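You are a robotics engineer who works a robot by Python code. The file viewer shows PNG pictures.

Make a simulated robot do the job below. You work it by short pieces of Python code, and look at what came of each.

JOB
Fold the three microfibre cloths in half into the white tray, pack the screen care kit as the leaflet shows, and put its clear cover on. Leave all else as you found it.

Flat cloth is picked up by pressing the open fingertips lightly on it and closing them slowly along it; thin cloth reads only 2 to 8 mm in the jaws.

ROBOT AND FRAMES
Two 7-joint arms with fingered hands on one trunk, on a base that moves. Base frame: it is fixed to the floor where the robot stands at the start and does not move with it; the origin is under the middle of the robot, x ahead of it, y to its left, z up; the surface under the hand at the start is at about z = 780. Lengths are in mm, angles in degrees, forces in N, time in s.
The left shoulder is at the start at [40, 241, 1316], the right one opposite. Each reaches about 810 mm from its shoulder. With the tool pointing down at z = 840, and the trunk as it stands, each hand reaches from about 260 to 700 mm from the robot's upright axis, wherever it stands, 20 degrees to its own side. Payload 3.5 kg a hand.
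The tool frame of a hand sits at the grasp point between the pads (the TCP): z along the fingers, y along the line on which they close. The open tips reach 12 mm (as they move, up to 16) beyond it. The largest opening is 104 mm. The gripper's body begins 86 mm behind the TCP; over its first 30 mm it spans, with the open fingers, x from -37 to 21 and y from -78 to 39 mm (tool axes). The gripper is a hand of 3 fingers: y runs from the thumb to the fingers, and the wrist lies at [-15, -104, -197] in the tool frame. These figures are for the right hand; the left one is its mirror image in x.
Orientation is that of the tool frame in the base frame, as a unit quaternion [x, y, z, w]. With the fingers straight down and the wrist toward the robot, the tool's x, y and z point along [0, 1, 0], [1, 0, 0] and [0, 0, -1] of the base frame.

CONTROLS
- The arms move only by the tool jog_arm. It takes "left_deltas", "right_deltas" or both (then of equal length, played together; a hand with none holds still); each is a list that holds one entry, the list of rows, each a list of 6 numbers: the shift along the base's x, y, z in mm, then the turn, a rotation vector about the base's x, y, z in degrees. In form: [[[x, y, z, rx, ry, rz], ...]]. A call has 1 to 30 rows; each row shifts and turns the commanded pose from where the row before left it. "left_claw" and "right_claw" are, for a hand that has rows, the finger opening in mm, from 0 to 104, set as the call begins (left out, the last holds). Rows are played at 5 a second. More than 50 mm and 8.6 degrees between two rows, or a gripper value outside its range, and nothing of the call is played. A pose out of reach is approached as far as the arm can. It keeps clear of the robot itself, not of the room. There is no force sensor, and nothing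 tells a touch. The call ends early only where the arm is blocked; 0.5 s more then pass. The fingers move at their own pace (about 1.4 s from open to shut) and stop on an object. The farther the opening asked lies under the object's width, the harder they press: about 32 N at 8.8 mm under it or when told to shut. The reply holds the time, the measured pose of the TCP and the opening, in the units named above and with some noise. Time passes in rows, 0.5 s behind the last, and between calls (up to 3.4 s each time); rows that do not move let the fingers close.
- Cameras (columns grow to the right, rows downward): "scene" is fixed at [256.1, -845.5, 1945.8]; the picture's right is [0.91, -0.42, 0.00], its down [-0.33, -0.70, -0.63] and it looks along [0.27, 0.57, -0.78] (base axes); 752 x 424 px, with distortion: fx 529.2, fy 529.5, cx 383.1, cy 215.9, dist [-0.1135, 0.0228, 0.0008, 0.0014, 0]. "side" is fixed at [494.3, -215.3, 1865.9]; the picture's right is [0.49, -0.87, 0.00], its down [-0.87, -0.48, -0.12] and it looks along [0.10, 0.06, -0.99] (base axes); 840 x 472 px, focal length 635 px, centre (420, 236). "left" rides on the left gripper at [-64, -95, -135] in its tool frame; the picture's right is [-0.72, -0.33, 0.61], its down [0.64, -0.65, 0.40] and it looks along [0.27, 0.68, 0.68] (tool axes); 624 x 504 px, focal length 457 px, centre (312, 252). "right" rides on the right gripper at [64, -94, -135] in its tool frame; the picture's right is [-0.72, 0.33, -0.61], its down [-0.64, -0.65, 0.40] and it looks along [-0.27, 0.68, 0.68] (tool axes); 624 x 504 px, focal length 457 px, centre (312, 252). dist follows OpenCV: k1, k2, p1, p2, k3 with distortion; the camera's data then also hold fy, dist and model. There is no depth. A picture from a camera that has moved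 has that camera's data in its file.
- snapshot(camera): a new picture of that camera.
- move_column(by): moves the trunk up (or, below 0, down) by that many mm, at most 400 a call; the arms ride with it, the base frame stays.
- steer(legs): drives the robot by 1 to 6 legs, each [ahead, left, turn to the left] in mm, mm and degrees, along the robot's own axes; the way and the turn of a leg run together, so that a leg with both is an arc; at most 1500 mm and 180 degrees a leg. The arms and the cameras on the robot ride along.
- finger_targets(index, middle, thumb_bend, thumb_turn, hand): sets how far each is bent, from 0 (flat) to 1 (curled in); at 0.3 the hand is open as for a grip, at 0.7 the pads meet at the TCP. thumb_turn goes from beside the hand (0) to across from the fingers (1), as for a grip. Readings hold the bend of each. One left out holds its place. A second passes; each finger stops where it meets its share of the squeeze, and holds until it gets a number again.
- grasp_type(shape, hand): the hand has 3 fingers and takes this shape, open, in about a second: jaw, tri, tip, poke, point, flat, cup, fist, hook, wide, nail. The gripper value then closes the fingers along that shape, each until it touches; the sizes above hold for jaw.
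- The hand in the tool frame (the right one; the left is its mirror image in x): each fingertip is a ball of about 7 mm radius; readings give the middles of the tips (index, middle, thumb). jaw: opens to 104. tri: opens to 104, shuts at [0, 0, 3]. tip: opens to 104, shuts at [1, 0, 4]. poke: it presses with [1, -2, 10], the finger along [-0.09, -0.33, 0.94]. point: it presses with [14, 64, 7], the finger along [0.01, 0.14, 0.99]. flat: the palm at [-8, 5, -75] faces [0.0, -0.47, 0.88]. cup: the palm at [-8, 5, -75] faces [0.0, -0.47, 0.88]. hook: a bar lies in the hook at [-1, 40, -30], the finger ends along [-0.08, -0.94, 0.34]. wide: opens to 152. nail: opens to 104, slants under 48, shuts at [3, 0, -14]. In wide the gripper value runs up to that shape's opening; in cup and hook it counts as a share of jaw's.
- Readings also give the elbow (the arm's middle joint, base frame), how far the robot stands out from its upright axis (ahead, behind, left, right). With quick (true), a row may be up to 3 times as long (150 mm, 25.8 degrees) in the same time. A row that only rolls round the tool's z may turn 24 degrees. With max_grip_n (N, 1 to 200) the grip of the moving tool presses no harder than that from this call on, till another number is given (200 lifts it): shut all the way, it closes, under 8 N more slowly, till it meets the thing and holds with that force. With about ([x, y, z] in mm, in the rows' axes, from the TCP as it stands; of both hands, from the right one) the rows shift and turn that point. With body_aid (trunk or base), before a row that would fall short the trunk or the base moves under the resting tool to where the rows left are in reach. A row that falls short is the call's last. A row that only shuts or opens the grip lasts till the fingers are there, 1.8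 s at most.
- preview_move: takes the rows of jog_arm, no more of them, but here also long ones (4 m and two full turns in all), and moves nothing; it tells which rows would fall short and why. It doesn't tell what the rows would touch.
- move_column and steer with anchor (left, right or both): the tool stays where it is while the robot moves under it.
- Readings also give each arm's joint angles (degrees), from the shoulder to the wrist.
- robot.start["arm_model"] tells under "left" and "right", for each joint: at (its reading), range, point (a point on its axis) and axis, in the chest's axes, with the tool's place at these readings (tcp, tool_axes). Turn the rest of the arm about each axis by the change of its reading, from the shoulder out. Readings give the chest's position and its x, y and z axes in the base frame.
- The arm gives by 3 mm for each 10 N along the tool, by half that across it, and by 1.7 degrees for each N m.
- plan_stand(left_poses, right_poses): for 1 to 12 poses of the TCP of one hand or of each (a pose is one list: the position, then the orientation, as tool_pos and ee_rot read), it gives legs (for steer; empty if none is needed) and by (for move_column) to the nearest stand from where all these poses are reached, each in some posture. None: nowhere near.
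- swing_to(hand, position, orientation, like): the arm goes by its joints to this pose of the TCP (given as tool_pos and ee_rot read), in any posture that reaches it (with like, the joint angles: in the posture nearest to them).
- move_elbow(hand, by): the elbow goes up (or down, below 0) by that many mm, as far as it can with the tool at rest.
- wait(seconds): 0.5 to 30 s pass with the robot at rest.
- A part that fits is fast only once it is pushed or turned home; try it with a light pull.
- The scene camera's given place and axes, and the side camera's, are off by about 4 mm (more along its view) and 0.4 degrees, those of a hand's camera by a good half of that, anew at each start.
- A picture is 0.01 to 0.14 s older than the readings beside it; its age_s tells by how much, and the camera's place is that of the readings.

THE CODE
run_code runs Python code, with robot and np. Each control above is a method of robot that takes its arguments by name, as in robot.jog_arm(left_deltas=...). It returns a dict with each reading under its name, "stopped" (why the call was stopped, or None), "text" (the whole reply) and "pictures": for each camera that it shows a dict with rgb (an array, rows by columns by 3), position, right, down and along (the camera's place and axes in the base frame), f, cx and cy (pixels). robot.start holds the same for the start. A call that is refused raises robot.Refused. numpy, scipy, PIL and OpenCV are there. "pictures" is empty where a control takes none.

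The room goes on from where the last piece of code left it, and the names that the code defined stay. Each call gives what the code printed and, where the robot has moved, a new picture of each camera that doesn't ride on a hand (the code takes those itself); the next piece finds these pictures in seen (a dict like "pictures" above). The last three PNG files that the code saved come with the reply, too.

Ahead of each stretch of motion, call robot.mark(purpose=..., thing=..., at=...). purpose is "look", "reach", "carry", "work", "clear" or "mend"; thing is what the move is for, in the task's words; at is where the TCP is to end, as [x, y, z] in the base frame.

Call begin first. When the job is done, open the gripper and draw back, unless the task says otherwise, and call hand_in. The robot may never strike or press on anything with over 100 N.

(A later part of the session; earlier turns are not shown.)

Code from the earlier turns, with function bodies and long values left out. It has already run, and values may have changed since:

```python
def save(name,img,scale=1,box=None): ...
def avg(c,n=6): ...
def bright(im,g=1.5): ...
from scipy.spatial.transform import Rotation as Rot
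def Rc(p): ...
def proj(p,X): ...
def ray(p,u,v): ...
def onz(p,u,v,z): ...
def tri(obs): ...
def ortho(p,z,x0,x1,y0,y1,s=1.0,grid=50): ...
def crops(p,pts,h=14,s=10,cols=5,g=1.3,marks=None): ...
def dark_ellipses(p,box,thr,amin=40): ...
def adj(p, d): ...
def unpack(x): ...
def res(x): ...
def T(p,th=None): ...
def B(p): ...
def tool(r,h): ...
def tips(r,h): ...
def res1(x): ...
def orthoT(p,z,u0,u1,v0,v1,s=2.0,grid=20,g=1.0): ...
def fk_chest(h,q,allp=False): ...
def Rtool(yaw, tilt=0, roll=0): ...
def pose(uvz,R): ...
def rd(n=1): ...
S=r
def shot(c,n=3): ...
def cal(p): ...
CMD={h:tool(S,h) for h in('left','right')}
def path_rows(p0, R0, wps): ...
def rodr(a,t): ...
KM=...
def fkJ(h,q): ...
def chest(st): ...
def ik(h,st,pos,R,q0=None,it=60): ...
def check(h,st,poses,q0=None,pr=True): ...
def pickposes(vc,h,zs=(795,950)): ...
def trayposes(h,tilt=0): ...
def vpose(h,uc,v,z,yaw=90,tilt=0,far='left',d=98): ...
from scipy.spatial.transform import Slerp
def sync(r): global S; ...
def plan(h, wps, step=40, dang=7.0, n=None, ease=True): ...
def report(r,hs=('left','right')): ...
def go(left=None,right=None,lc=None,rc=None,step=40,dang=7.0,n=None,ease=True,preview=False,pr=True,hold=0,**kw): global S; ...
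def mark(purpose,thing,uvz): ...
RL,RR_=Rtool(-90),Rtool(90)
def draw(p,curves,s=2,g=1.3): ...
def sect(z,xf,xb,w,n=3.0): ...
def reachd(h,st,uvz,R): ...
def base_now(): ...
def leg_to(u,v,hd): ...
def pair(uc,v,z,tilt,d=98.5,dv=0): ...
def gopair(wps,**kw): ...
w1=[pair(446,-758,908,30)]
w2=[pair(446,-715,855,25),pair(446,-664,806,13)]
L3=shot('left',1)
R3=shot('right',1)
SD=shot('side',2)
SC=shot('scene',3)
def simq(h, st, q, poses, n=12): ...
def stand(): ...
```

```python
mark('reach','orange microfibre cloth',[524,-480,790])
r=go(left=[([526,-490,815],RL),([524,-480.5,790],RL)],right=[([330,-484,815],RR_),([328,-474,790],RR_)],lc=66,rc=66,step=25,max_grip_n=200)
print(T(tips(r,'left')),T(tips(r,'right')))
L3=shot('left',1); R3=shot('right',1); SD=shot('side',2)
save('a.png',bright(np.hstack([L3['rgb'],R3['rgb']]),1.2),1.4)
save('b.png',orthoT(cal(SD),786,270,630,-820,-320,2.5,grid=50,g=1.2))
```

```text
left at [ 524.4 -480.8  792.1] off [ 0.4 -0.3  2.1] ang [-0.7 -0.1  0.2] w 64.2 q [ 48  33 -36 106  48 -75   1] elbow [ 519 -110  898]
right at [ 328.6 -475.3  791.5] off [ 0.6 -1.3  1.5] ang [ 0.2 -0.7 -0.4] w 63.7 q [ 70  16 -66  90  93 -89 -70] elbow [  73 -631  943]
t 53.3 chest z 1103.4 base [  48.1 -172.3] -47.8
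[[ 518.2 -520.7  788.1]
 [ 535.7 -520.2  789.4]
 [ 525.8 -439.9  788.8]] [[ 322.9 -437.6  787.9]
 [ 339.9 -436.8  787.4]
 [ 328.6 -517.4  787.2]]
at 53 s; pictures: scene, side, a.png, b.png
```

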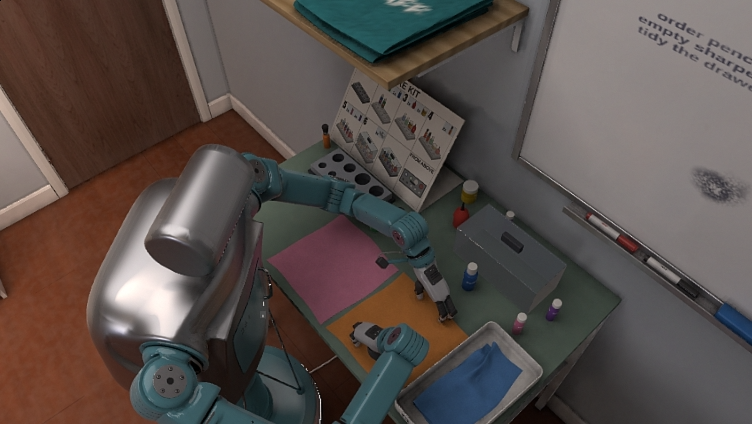

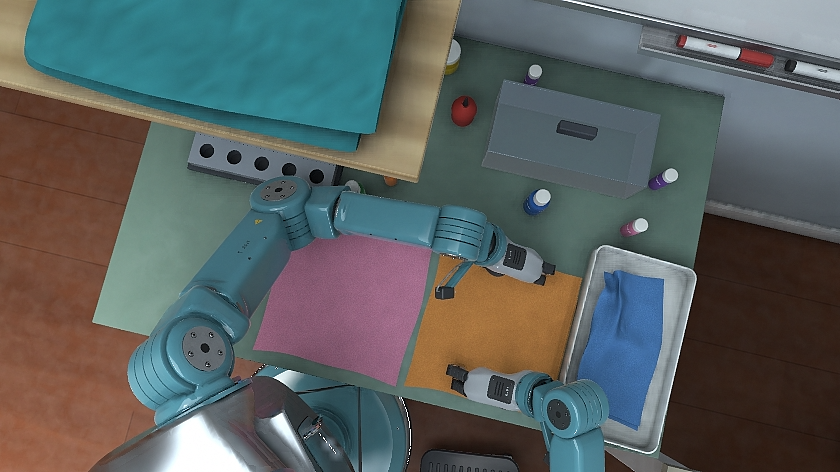

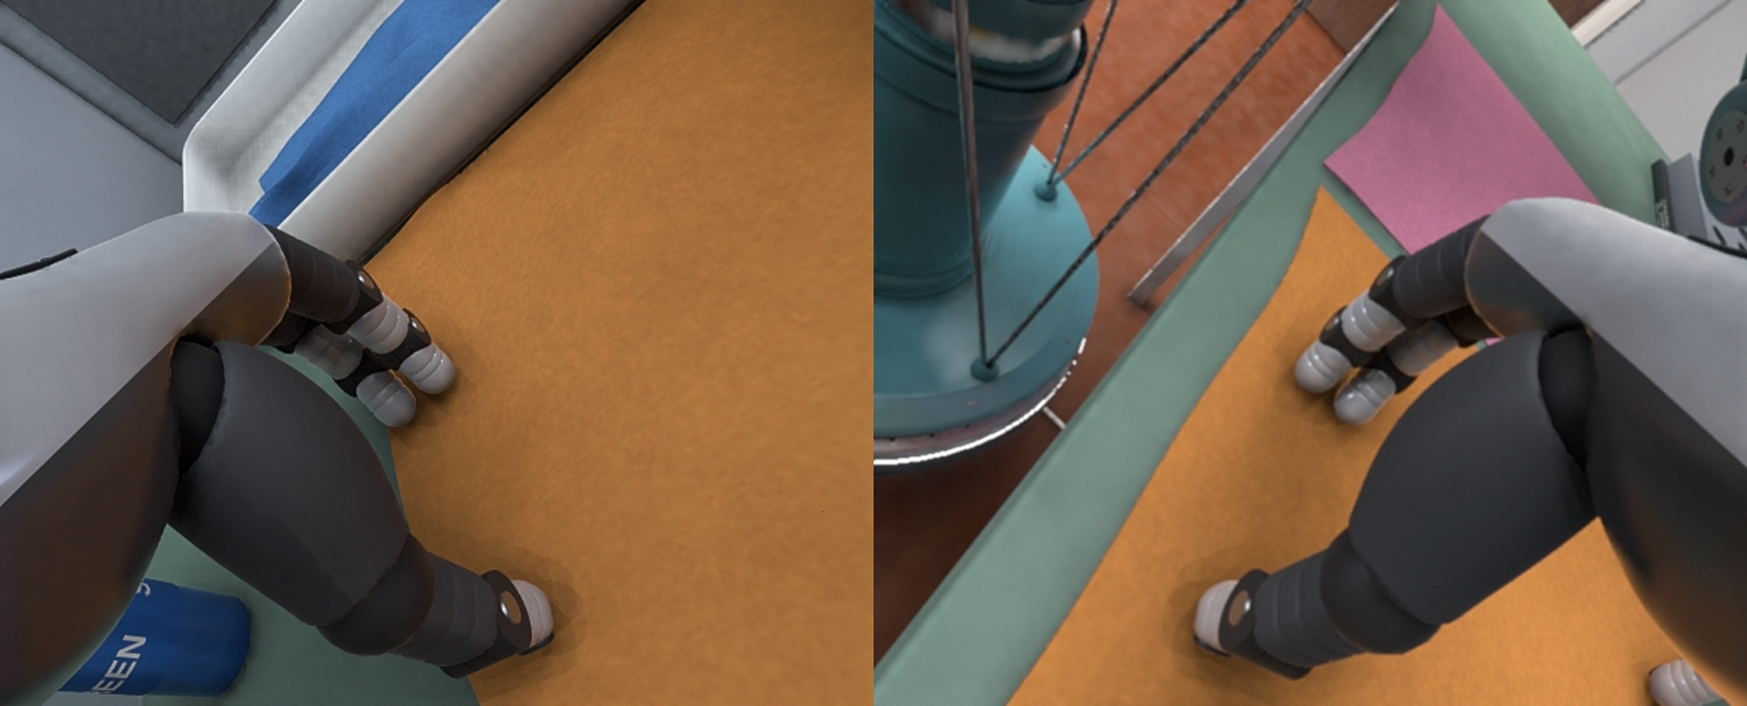

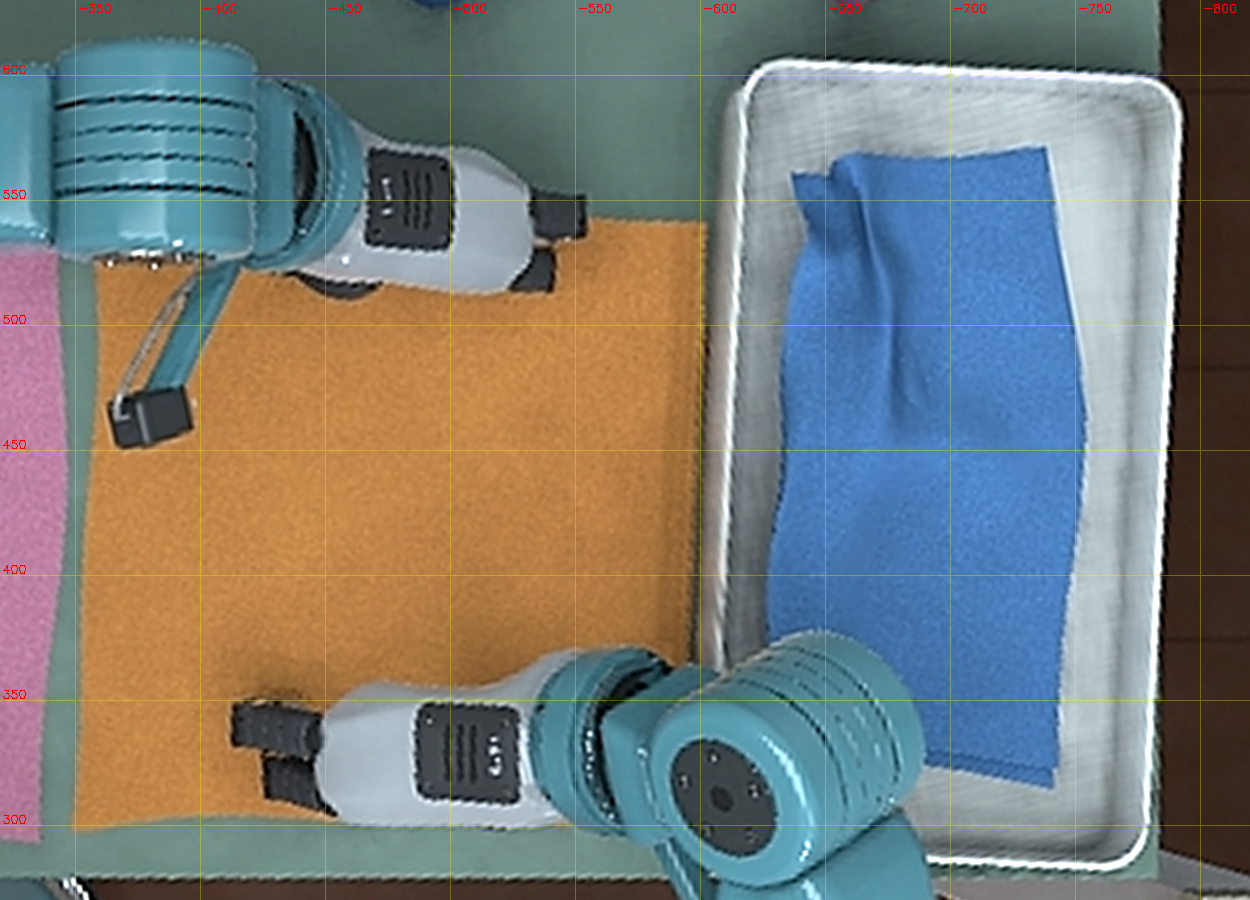

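```python
for h in CMD: CMD[h]=(CMD[h][0]+[0,0,-2.2],CMD[h][1])
mark('work','orange microfibre cloth',[524,-480,790])
r=go(left=[([524,-480.5,789.6],RL)],right=[([328,-474,789.6],RR_)],n=1,lc=0,rc=0,hold=8)
print(r['left_fingertips'],r['right_fingertips'])
L3=shot('left',1); R3=shot('right',1); SD=shot('side',1)
save('a.png',bright(np.hstack([L3['rgb'],R3['rgb']]),1.2),1.4)
save('b.png',orthoT(cal(SD),781,270,630,-820,-320,2.5,grid=50,g=1.2))
```

```text
left at [ 524.3 -481.1  792.1] off [ 0.3 -0.6  2.5] ang [-0.3 -0.2  0.2] w 28.8 q [ 48  33 -36 106  48 -76   1] elbow [ 521 -111  899]
right at [ 330.  -474.8  793.6] off [ 2.  -0.8  4. ] ang [-0.2 -0.4 -0.4] w 21.0 q [ 70  15 -66  90  93 -90 -70] elbow [  68 -632  947]
t 55.8 chest z 1103.1 base [  48.1 -172.3] -47.8
[[-5.8, 9.6, 3.6], [11.2, 26.9, 4.6], [0.1, -24.9, 3.1]] [[5.9, 17.5, 4.1], [-10.8, 10.3, 2.9], [0.3, -24.6, 3.8]]
at 56 s; pictures: scene, side, a.png, b.png
```

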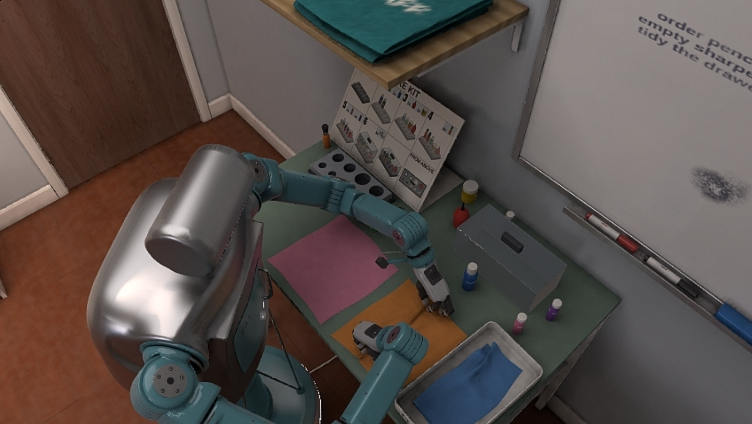

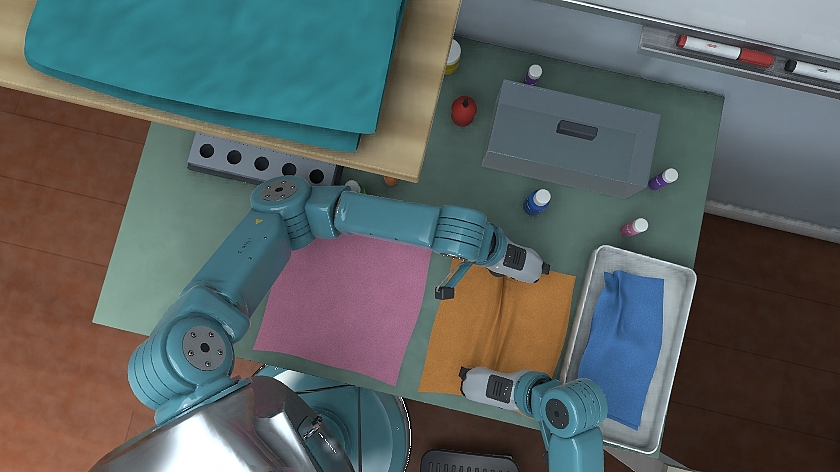

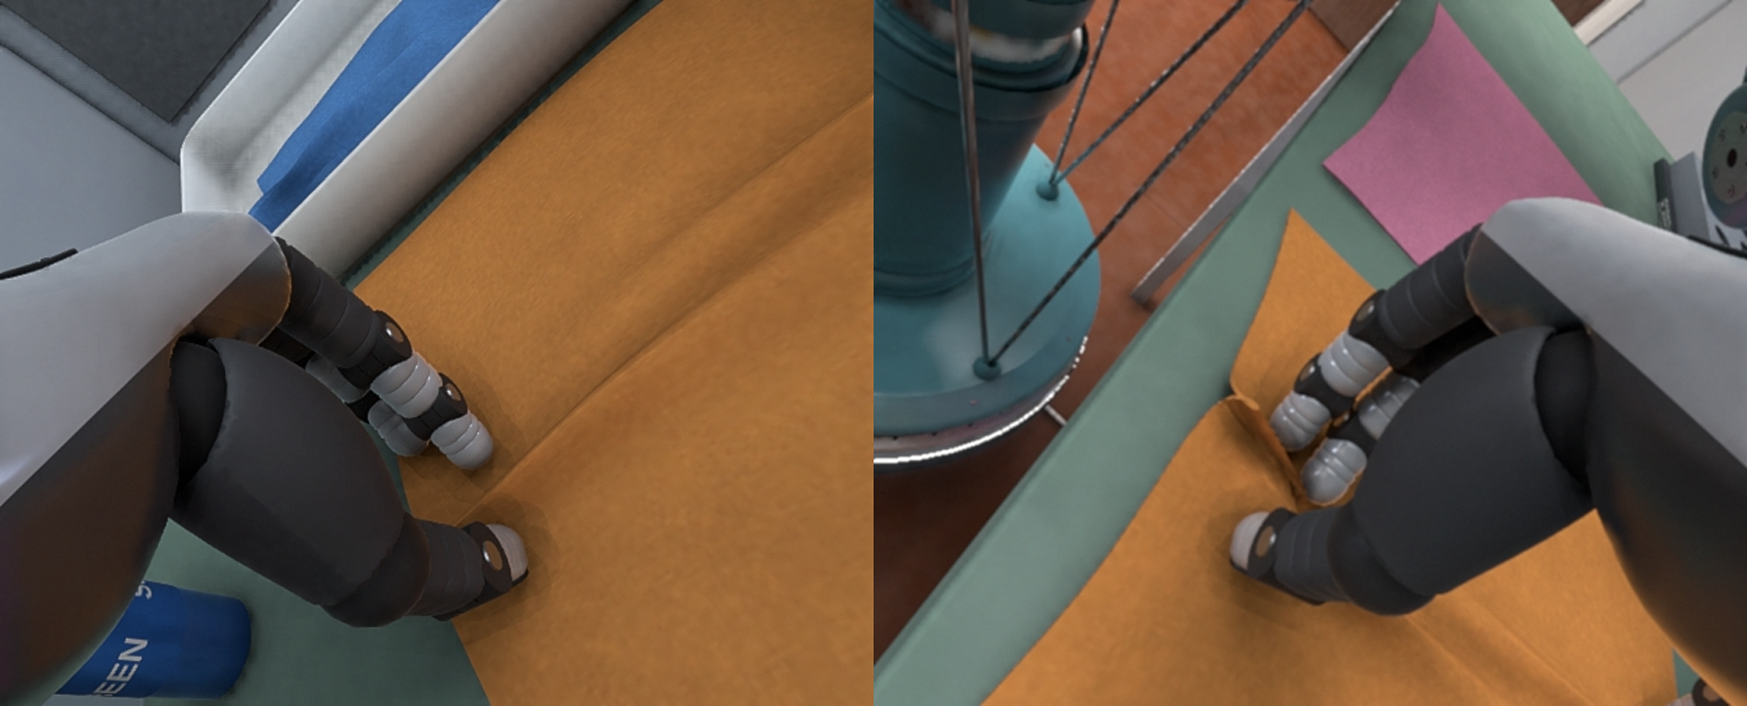

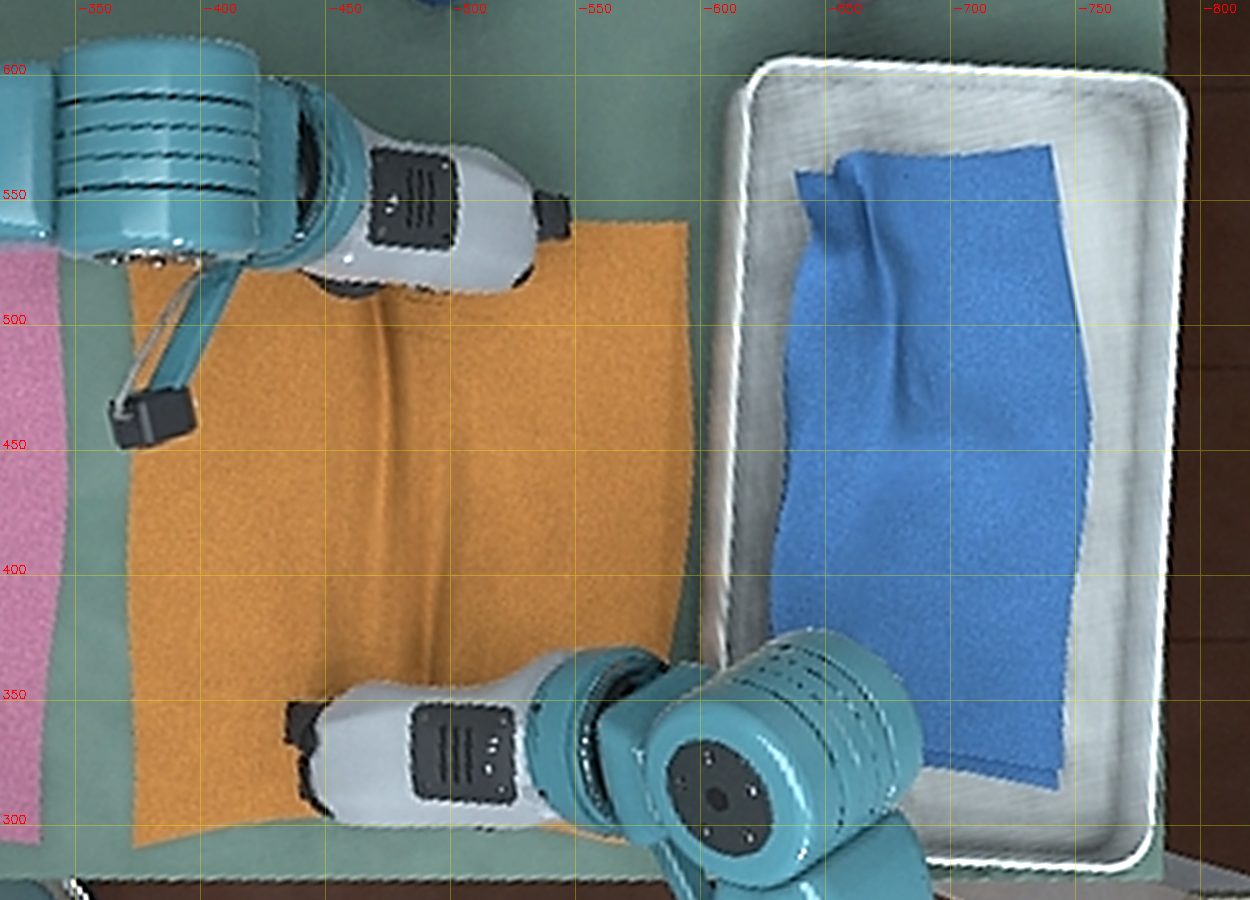

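```python
r=go(left=[([524,-480.5,790.6],RL)],right=[([328,-474,790.8],RR_)],n=1,lc=0,rc=0,hold=4)
print(r['left_fingertips'],r['right_fingertips'])
L3=shot('left',1); R3=shot('right',1); SD=shot('side',1)
save('a.png',bright(np.hstack([L3['rgb'],R3['rgb']]),1.2),1.4)
save('b.png',orthoT(cal(SD),781,270,630,-820,-320,2.5,grid=50,g=1.2))
```

```text
left at [ 523.7 -479.9  791.2] off [-0.3  0.6  0.6] ang [-0.1  0.   0.3] w 1.2 q [ 48  33 -36 106  48 -76   1] elbow [ 521 -107  896]
right at [ 329.4 -473.6  795.7] off [1.4 0.4 4.9] ang [ 0.1 -0.7 -0.1] w 0.0 q [ 70  16 -66  90  93 -90 -70] elbow [  68 -632  947]
t 58.7 chest z 1103.1 base [  48.1 -172.2] -47.8
[[-6.2, -3.1, 2.3], [11.6, 10.9, 2.5], [6.5, -1.0, -0.8]] [[5.5, -0.3, 3.5], [-10.8, -0.4, 4.5], [1.5, -14.7, 2.5]]
at 59 s; pictures: scene, side, a.png, b.png
```

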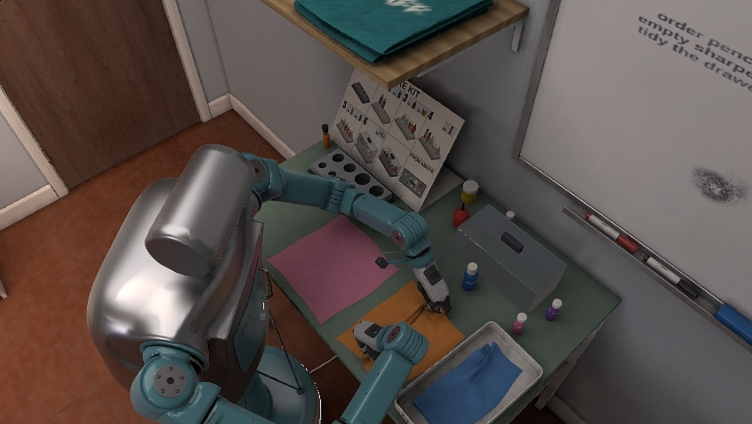

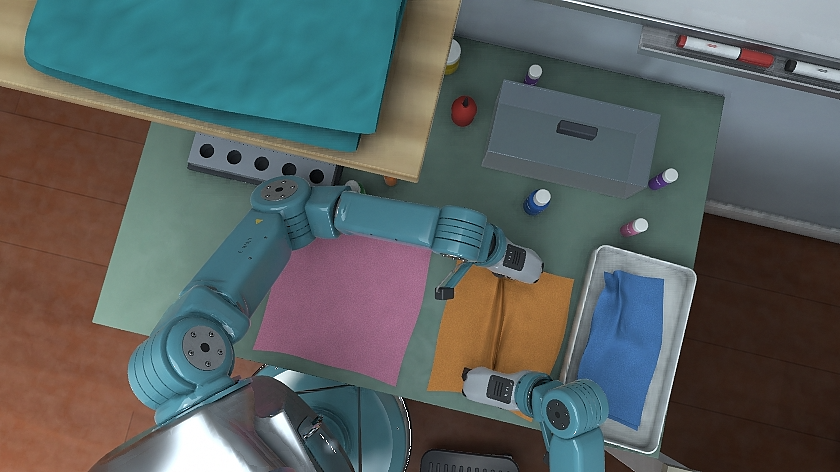

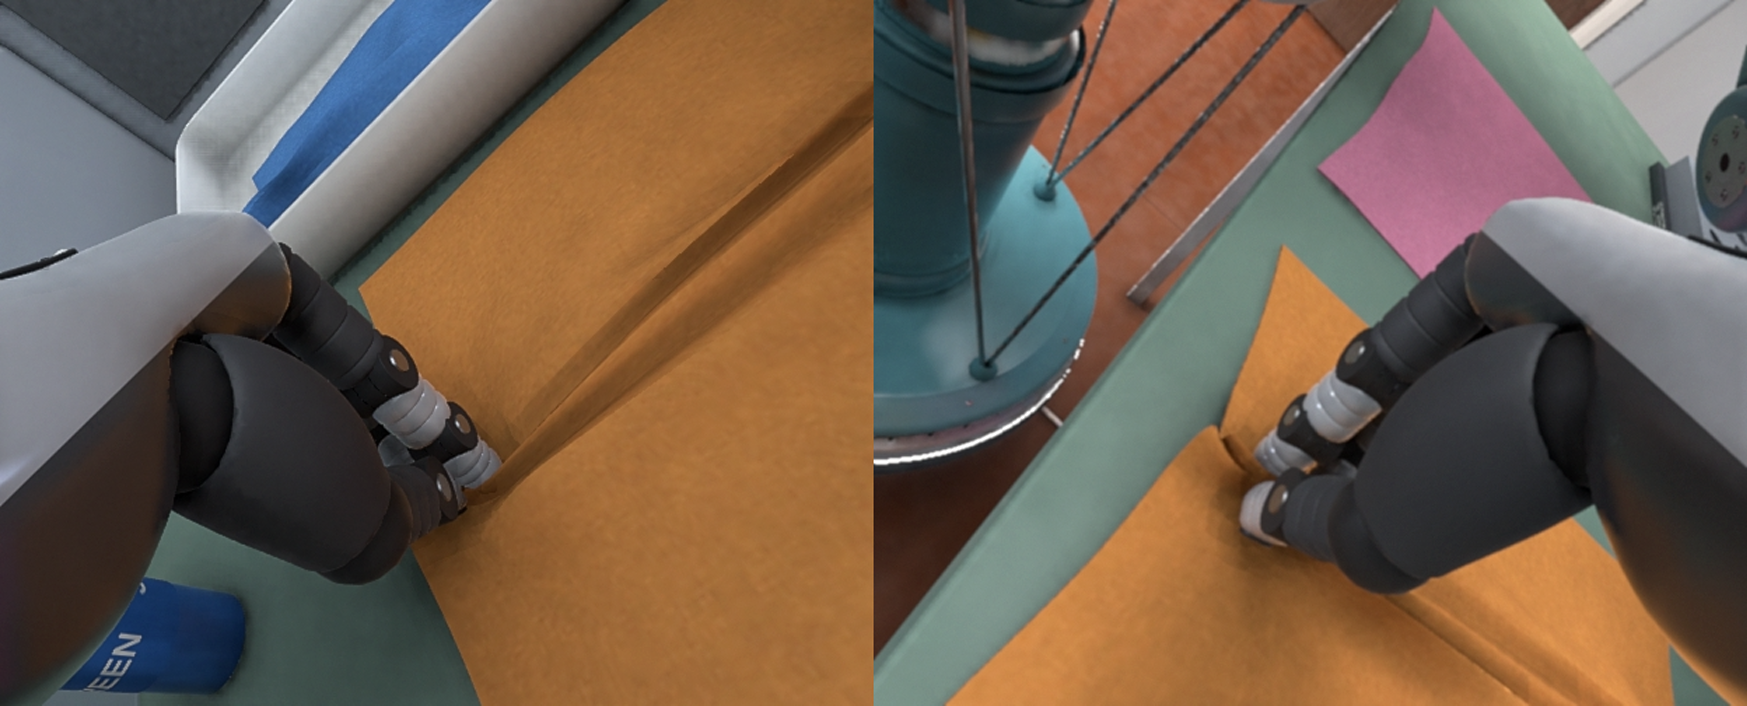

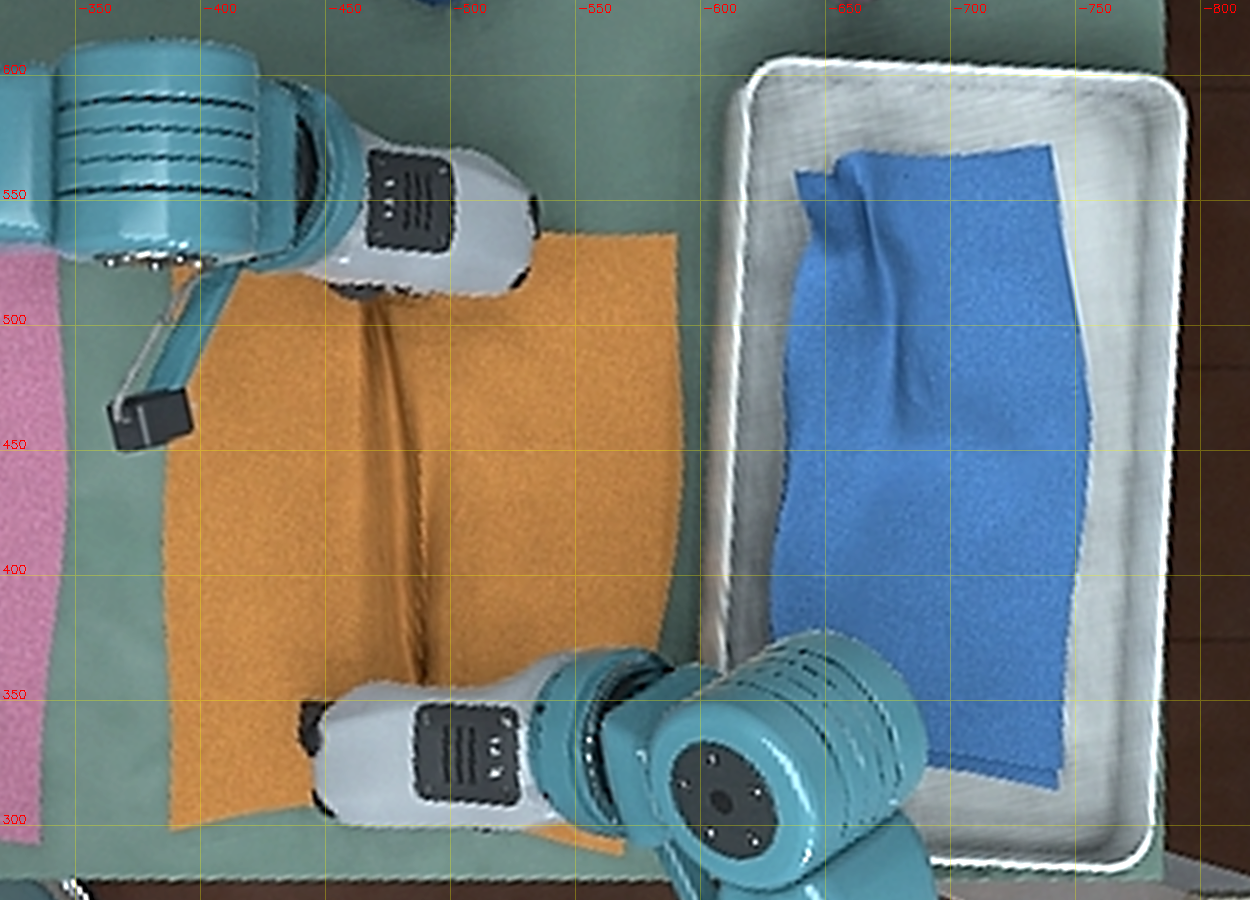

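```python
mark('carry','orange microfibre cloth',[524,-480,820])
r=go(left=[([524,-480.5,818],RL)],right=[([328,-474,818],RR_)],n=3)
print(r['left_fingertips'],r['right_fingertips'])
L3=shot('left',1); R3=shot('right',1); SD=shot('side',1)
save('a.png',bright(np.hstack([L3['rgb'],R3['rgb']]),1.2),1.4)
save('b.png',orthoT(cal(SD),781,270,630,-820,-320,2.5,grid=50,g=1.2))
```

```text
left at [ 523.  -479.2  817.3] off [-1.   1.3 -0.7] ang [-0.1  0.1  0.3] w 1.2 q [ 51  33 -36 108  50 -80   3] elbow [ 525 -115  906]
right at [ 328.  -474.   818.2] off [-0.   0.   0.2] ang [ 0.1 -0.4 -0.4] w 0.0 q [ 72  15 -64  92  94 -91 -67] elbow [  77 -639  957]
t 59.7 chest z 1103.1 base [  48.1 -172.2] -47.8
[[-6.2, -3.1, 2.3], [11.6, 10.9, 2.5], [6.5, -1.0, -0.8]] [[5.5, -0.3, 3.5], [-10.8, -0.4, 4.5], [1.0, -12.4, 3.4]]
at 60 s; pictures: scene, side, a.png, b.png
```

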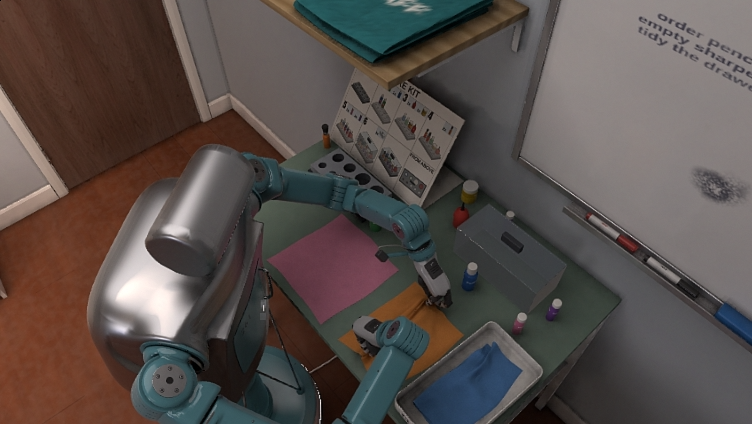

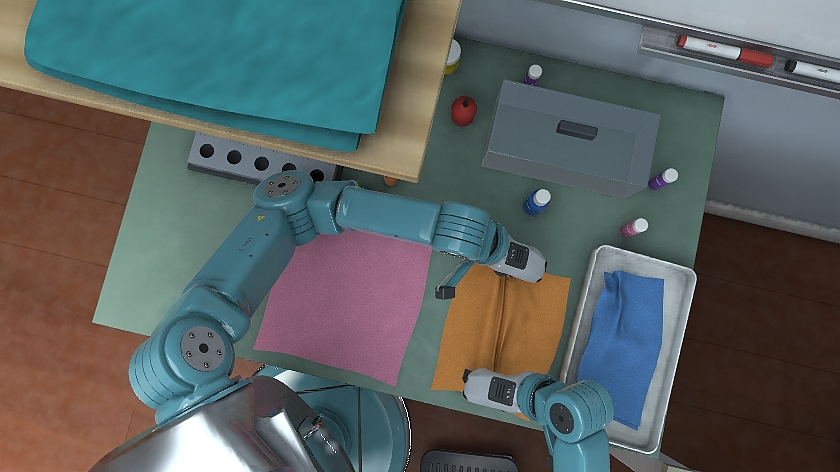

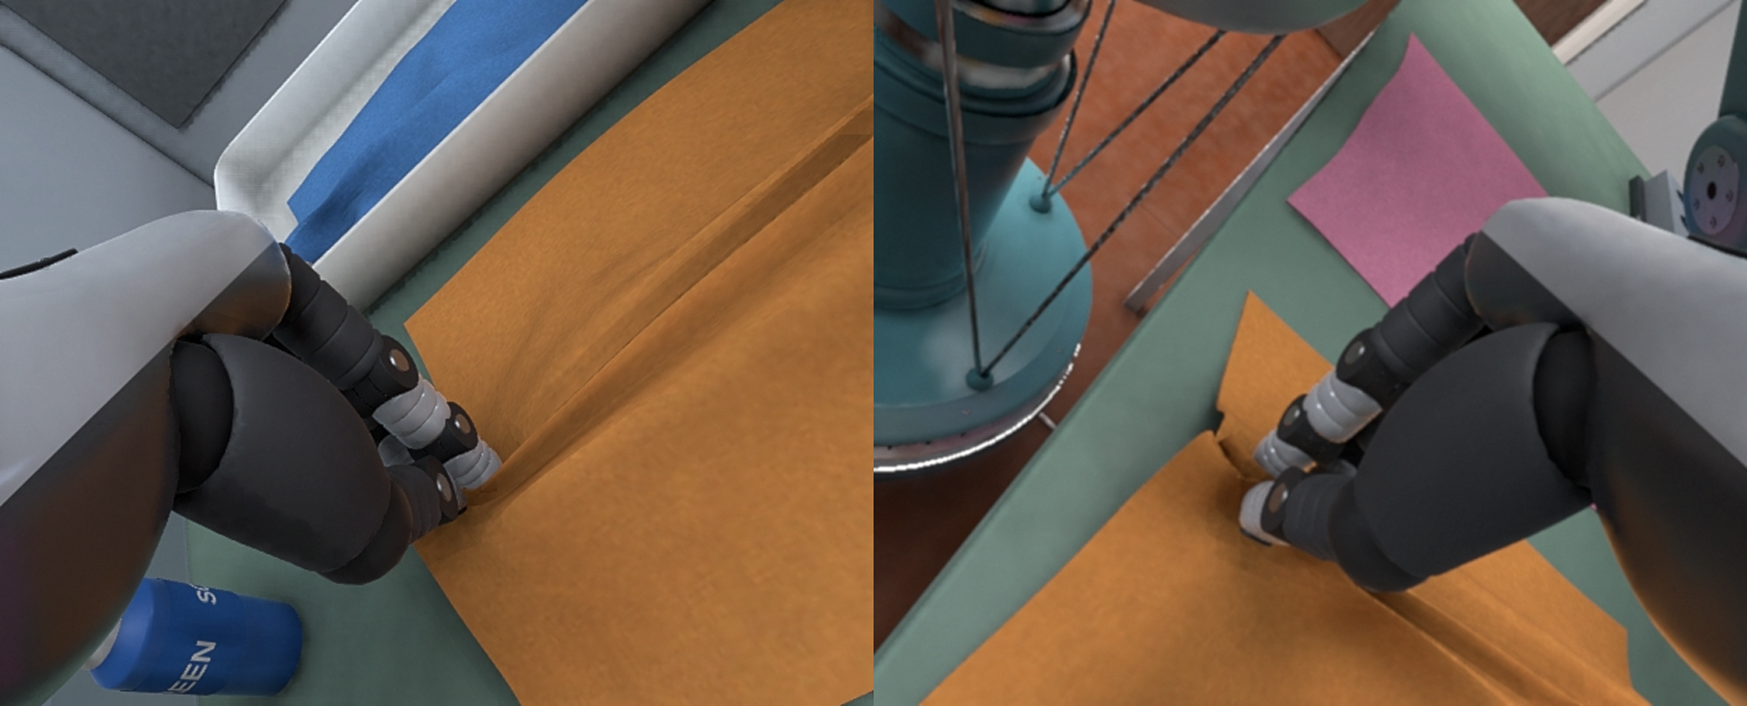

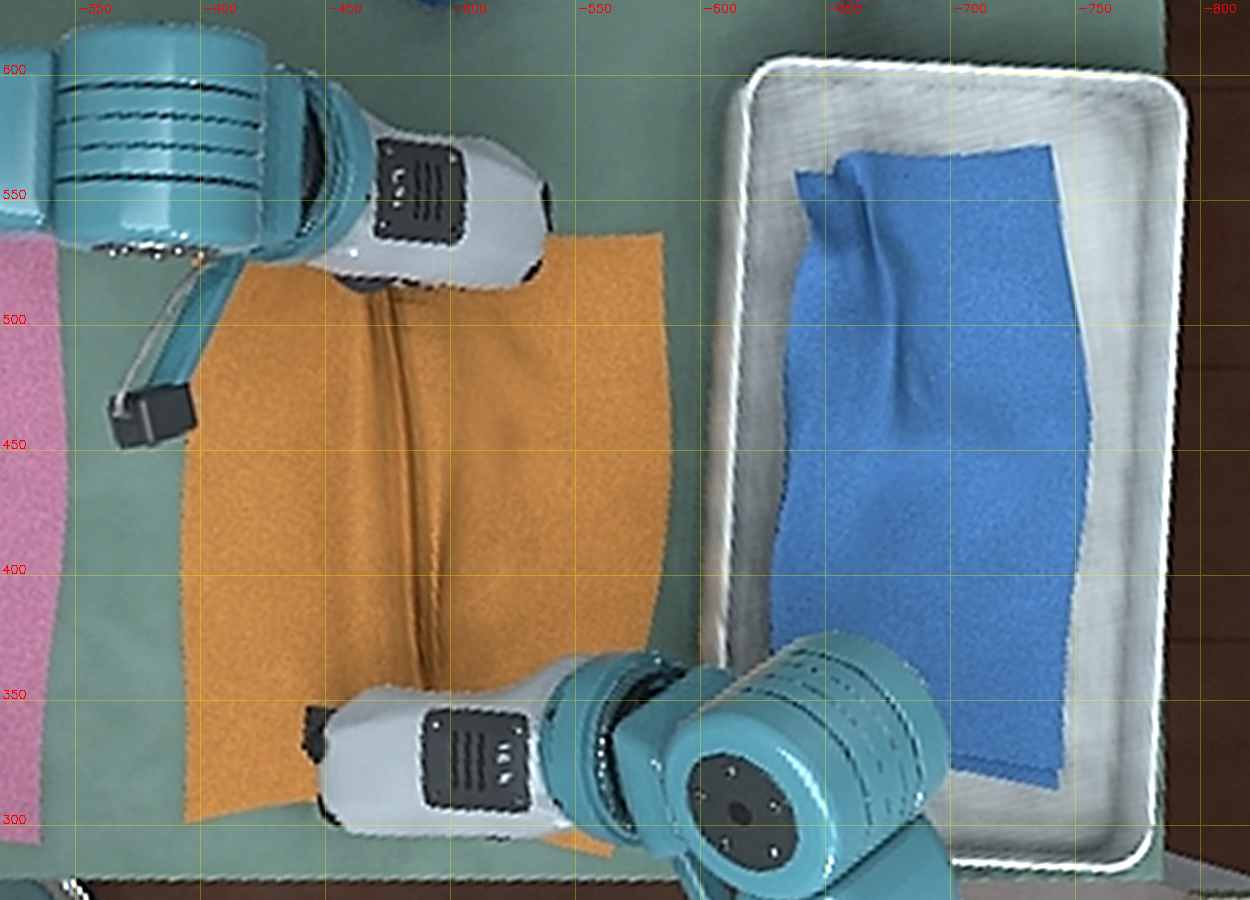

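```python
mark('mend','orange microfibre cloth',[520,-489,790])
r=go(left=[([521,-484,812],RL)],n=2,lc=60,hold=2)
L3=shot('left',1); SD=shot('side',2)
save('a.png',bright(L3['rgb'],1.2),2)
save('b.png',np.hstack([orthoT(cal(SD),781,270,600,-640,-340,2.5,grid=20,g=1.2),orthoT(cal(L3),781,270,600,-640,-340,2.5,grid=20,g=1.2)]))
```

```text
left at [ 520.1 -483.4  814.3] off [-0.9  0.6  2.3] ang [-0.1  0.   0.2] w 60.6 q [ 51  32 -36 107  49 -79   3] elbow [ 525 -120  905]
t 60.8 chest z 1103.1 base [  48.1 -172.3] -47.8
at 61 s; pictures: scene, side, a.png, b.png
```

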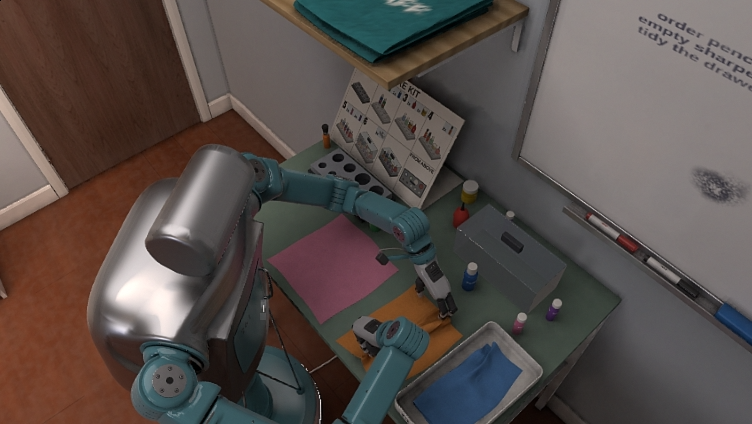

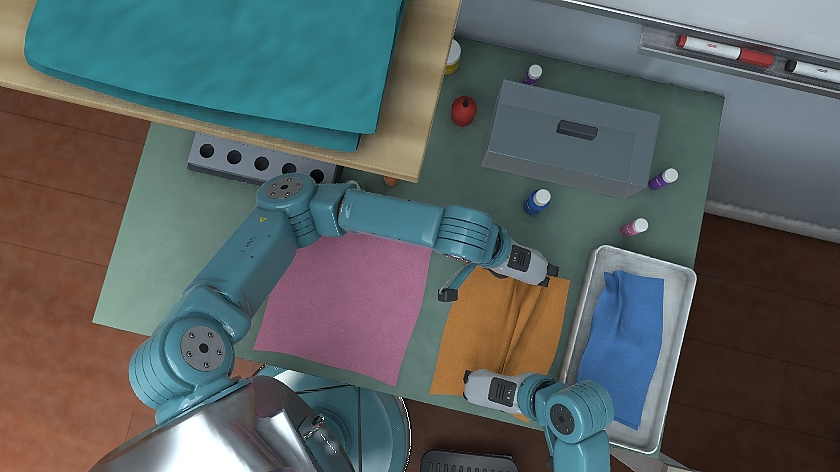

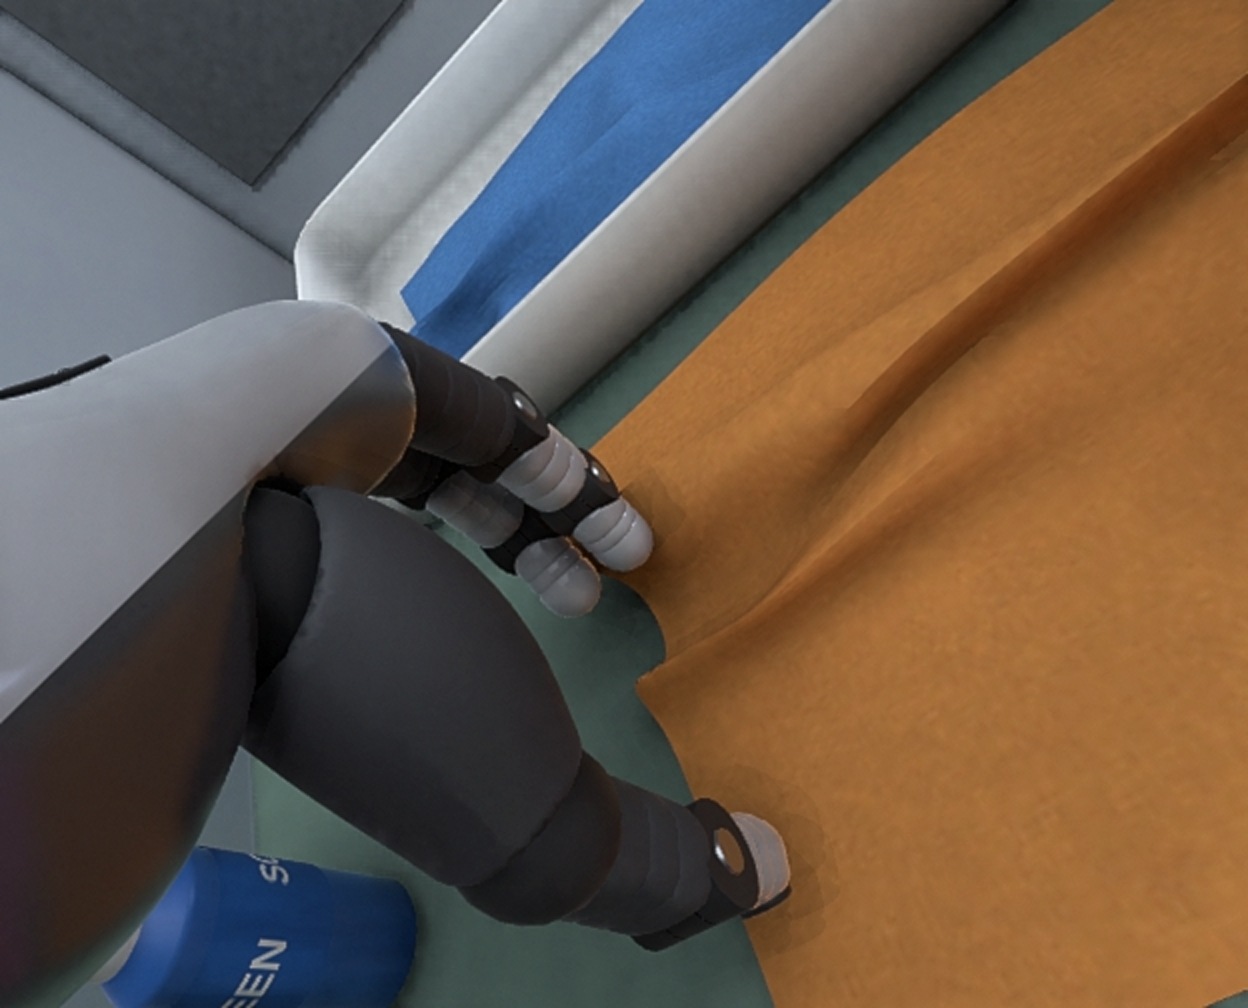

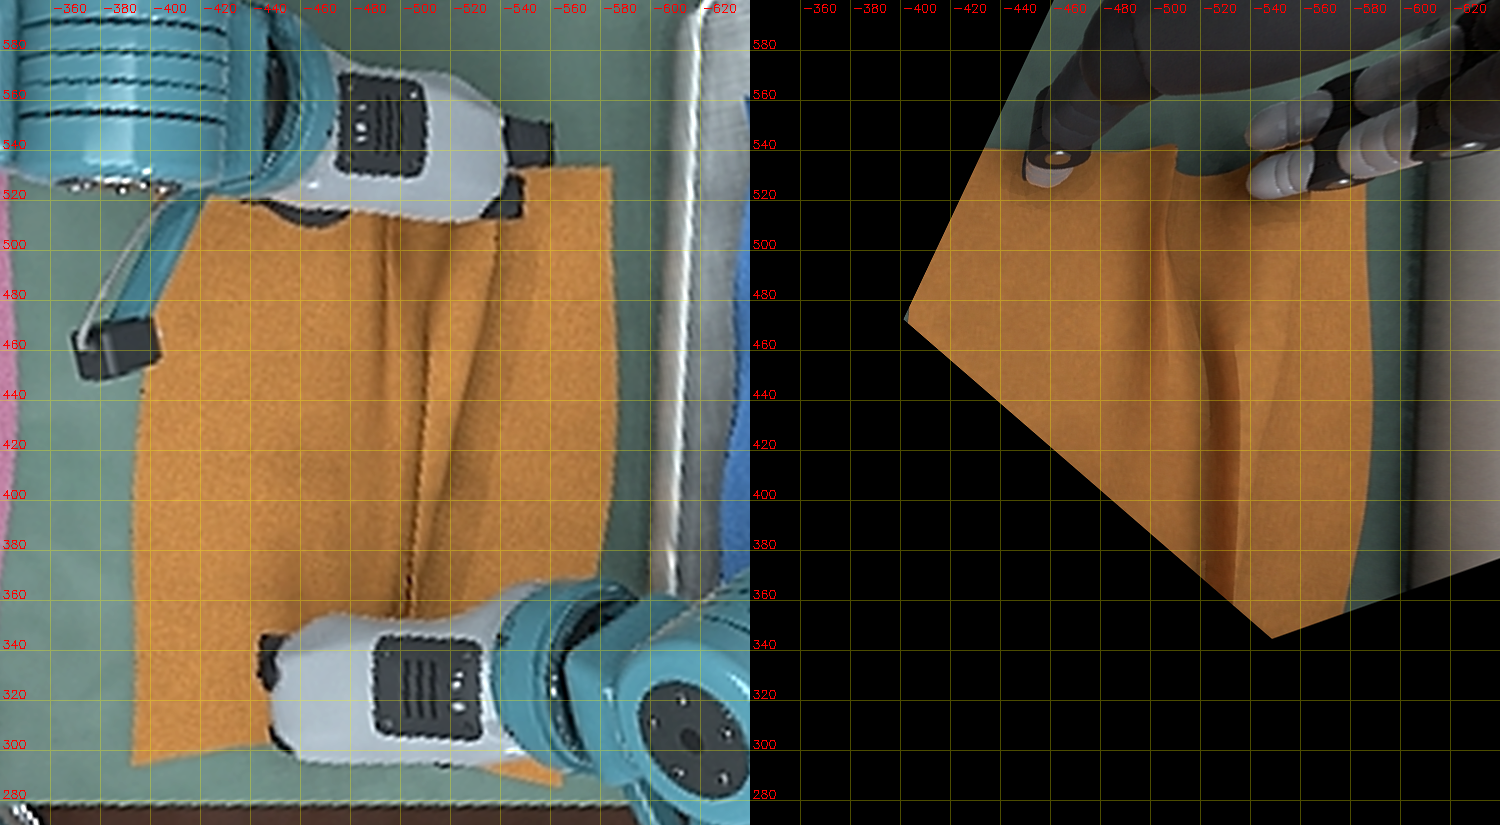

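```python
r=go(left=[([515,-483,799.0],Rtool(-90,15))],n=3,pr=True)
r=go(left=[([517,-427,799.0],Rtool(-90,15))],n=5,pr=True)
r=go(left=[([513,-465,812],Rtool(-90,6))],n=1,preview=True)
r=go(left=[([516,-430,811],Rtool(-90,12)),([513,-470,810],RL)],n=4,lc=66)
L3=shot('left',1); SD=shot('side',2)
save('a.png',bright(L3['rgb'],1.2),2)
save('b.png',np.hstack([orthoT(cal(SD),781,270,600,-640,-320,2.5,grid=20,g=1.2),orthoT(cal(L3),781,270,600,-640,-320,2.5,grid=20,g=1.2)]))
```

```text
left at [ 516.  -482.   802.8] off [1.  1.  3.8] ang [-0.1 -0.1  0.4] w 61.0 q [ 37  37 -30 114  47 -60  -1] elbow [507 -65 879]
t 61.8 chest z 1104.1 base [  48.1 -172.2] -47.8
left at [ 516.9 -428.5  801.7] off [-0.1 -1.5  2.7] ang [-0.3 -0.   0.2] w 60.7 q [ 28  46 -25 122  51 -56   0] elbow [505  -4 895]
t 63.2 chest z 1103.5 base [  48.1 -172.3] -47.8
1 rows every row is in reach
left fingertips at the last pose, as now bent (base frame): [[625.0, -342.0, 812.0], [642.0, -337.0, 812.0], [609.0, -269.0, 806.0]]
left at [ 511.5 -470.   811.6] off [-1.5  0.   1.6] ang [-0.2  0.1  0.2] w 65.0 q [ 49  34 -36 111  50 -79   5] elbow [ 524 -105  901]
t 64.6 chest z 1103.5 base [  48.1 -172.2] -47.8
at 65 s; pictures: scene, side, a.png, b.png
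```

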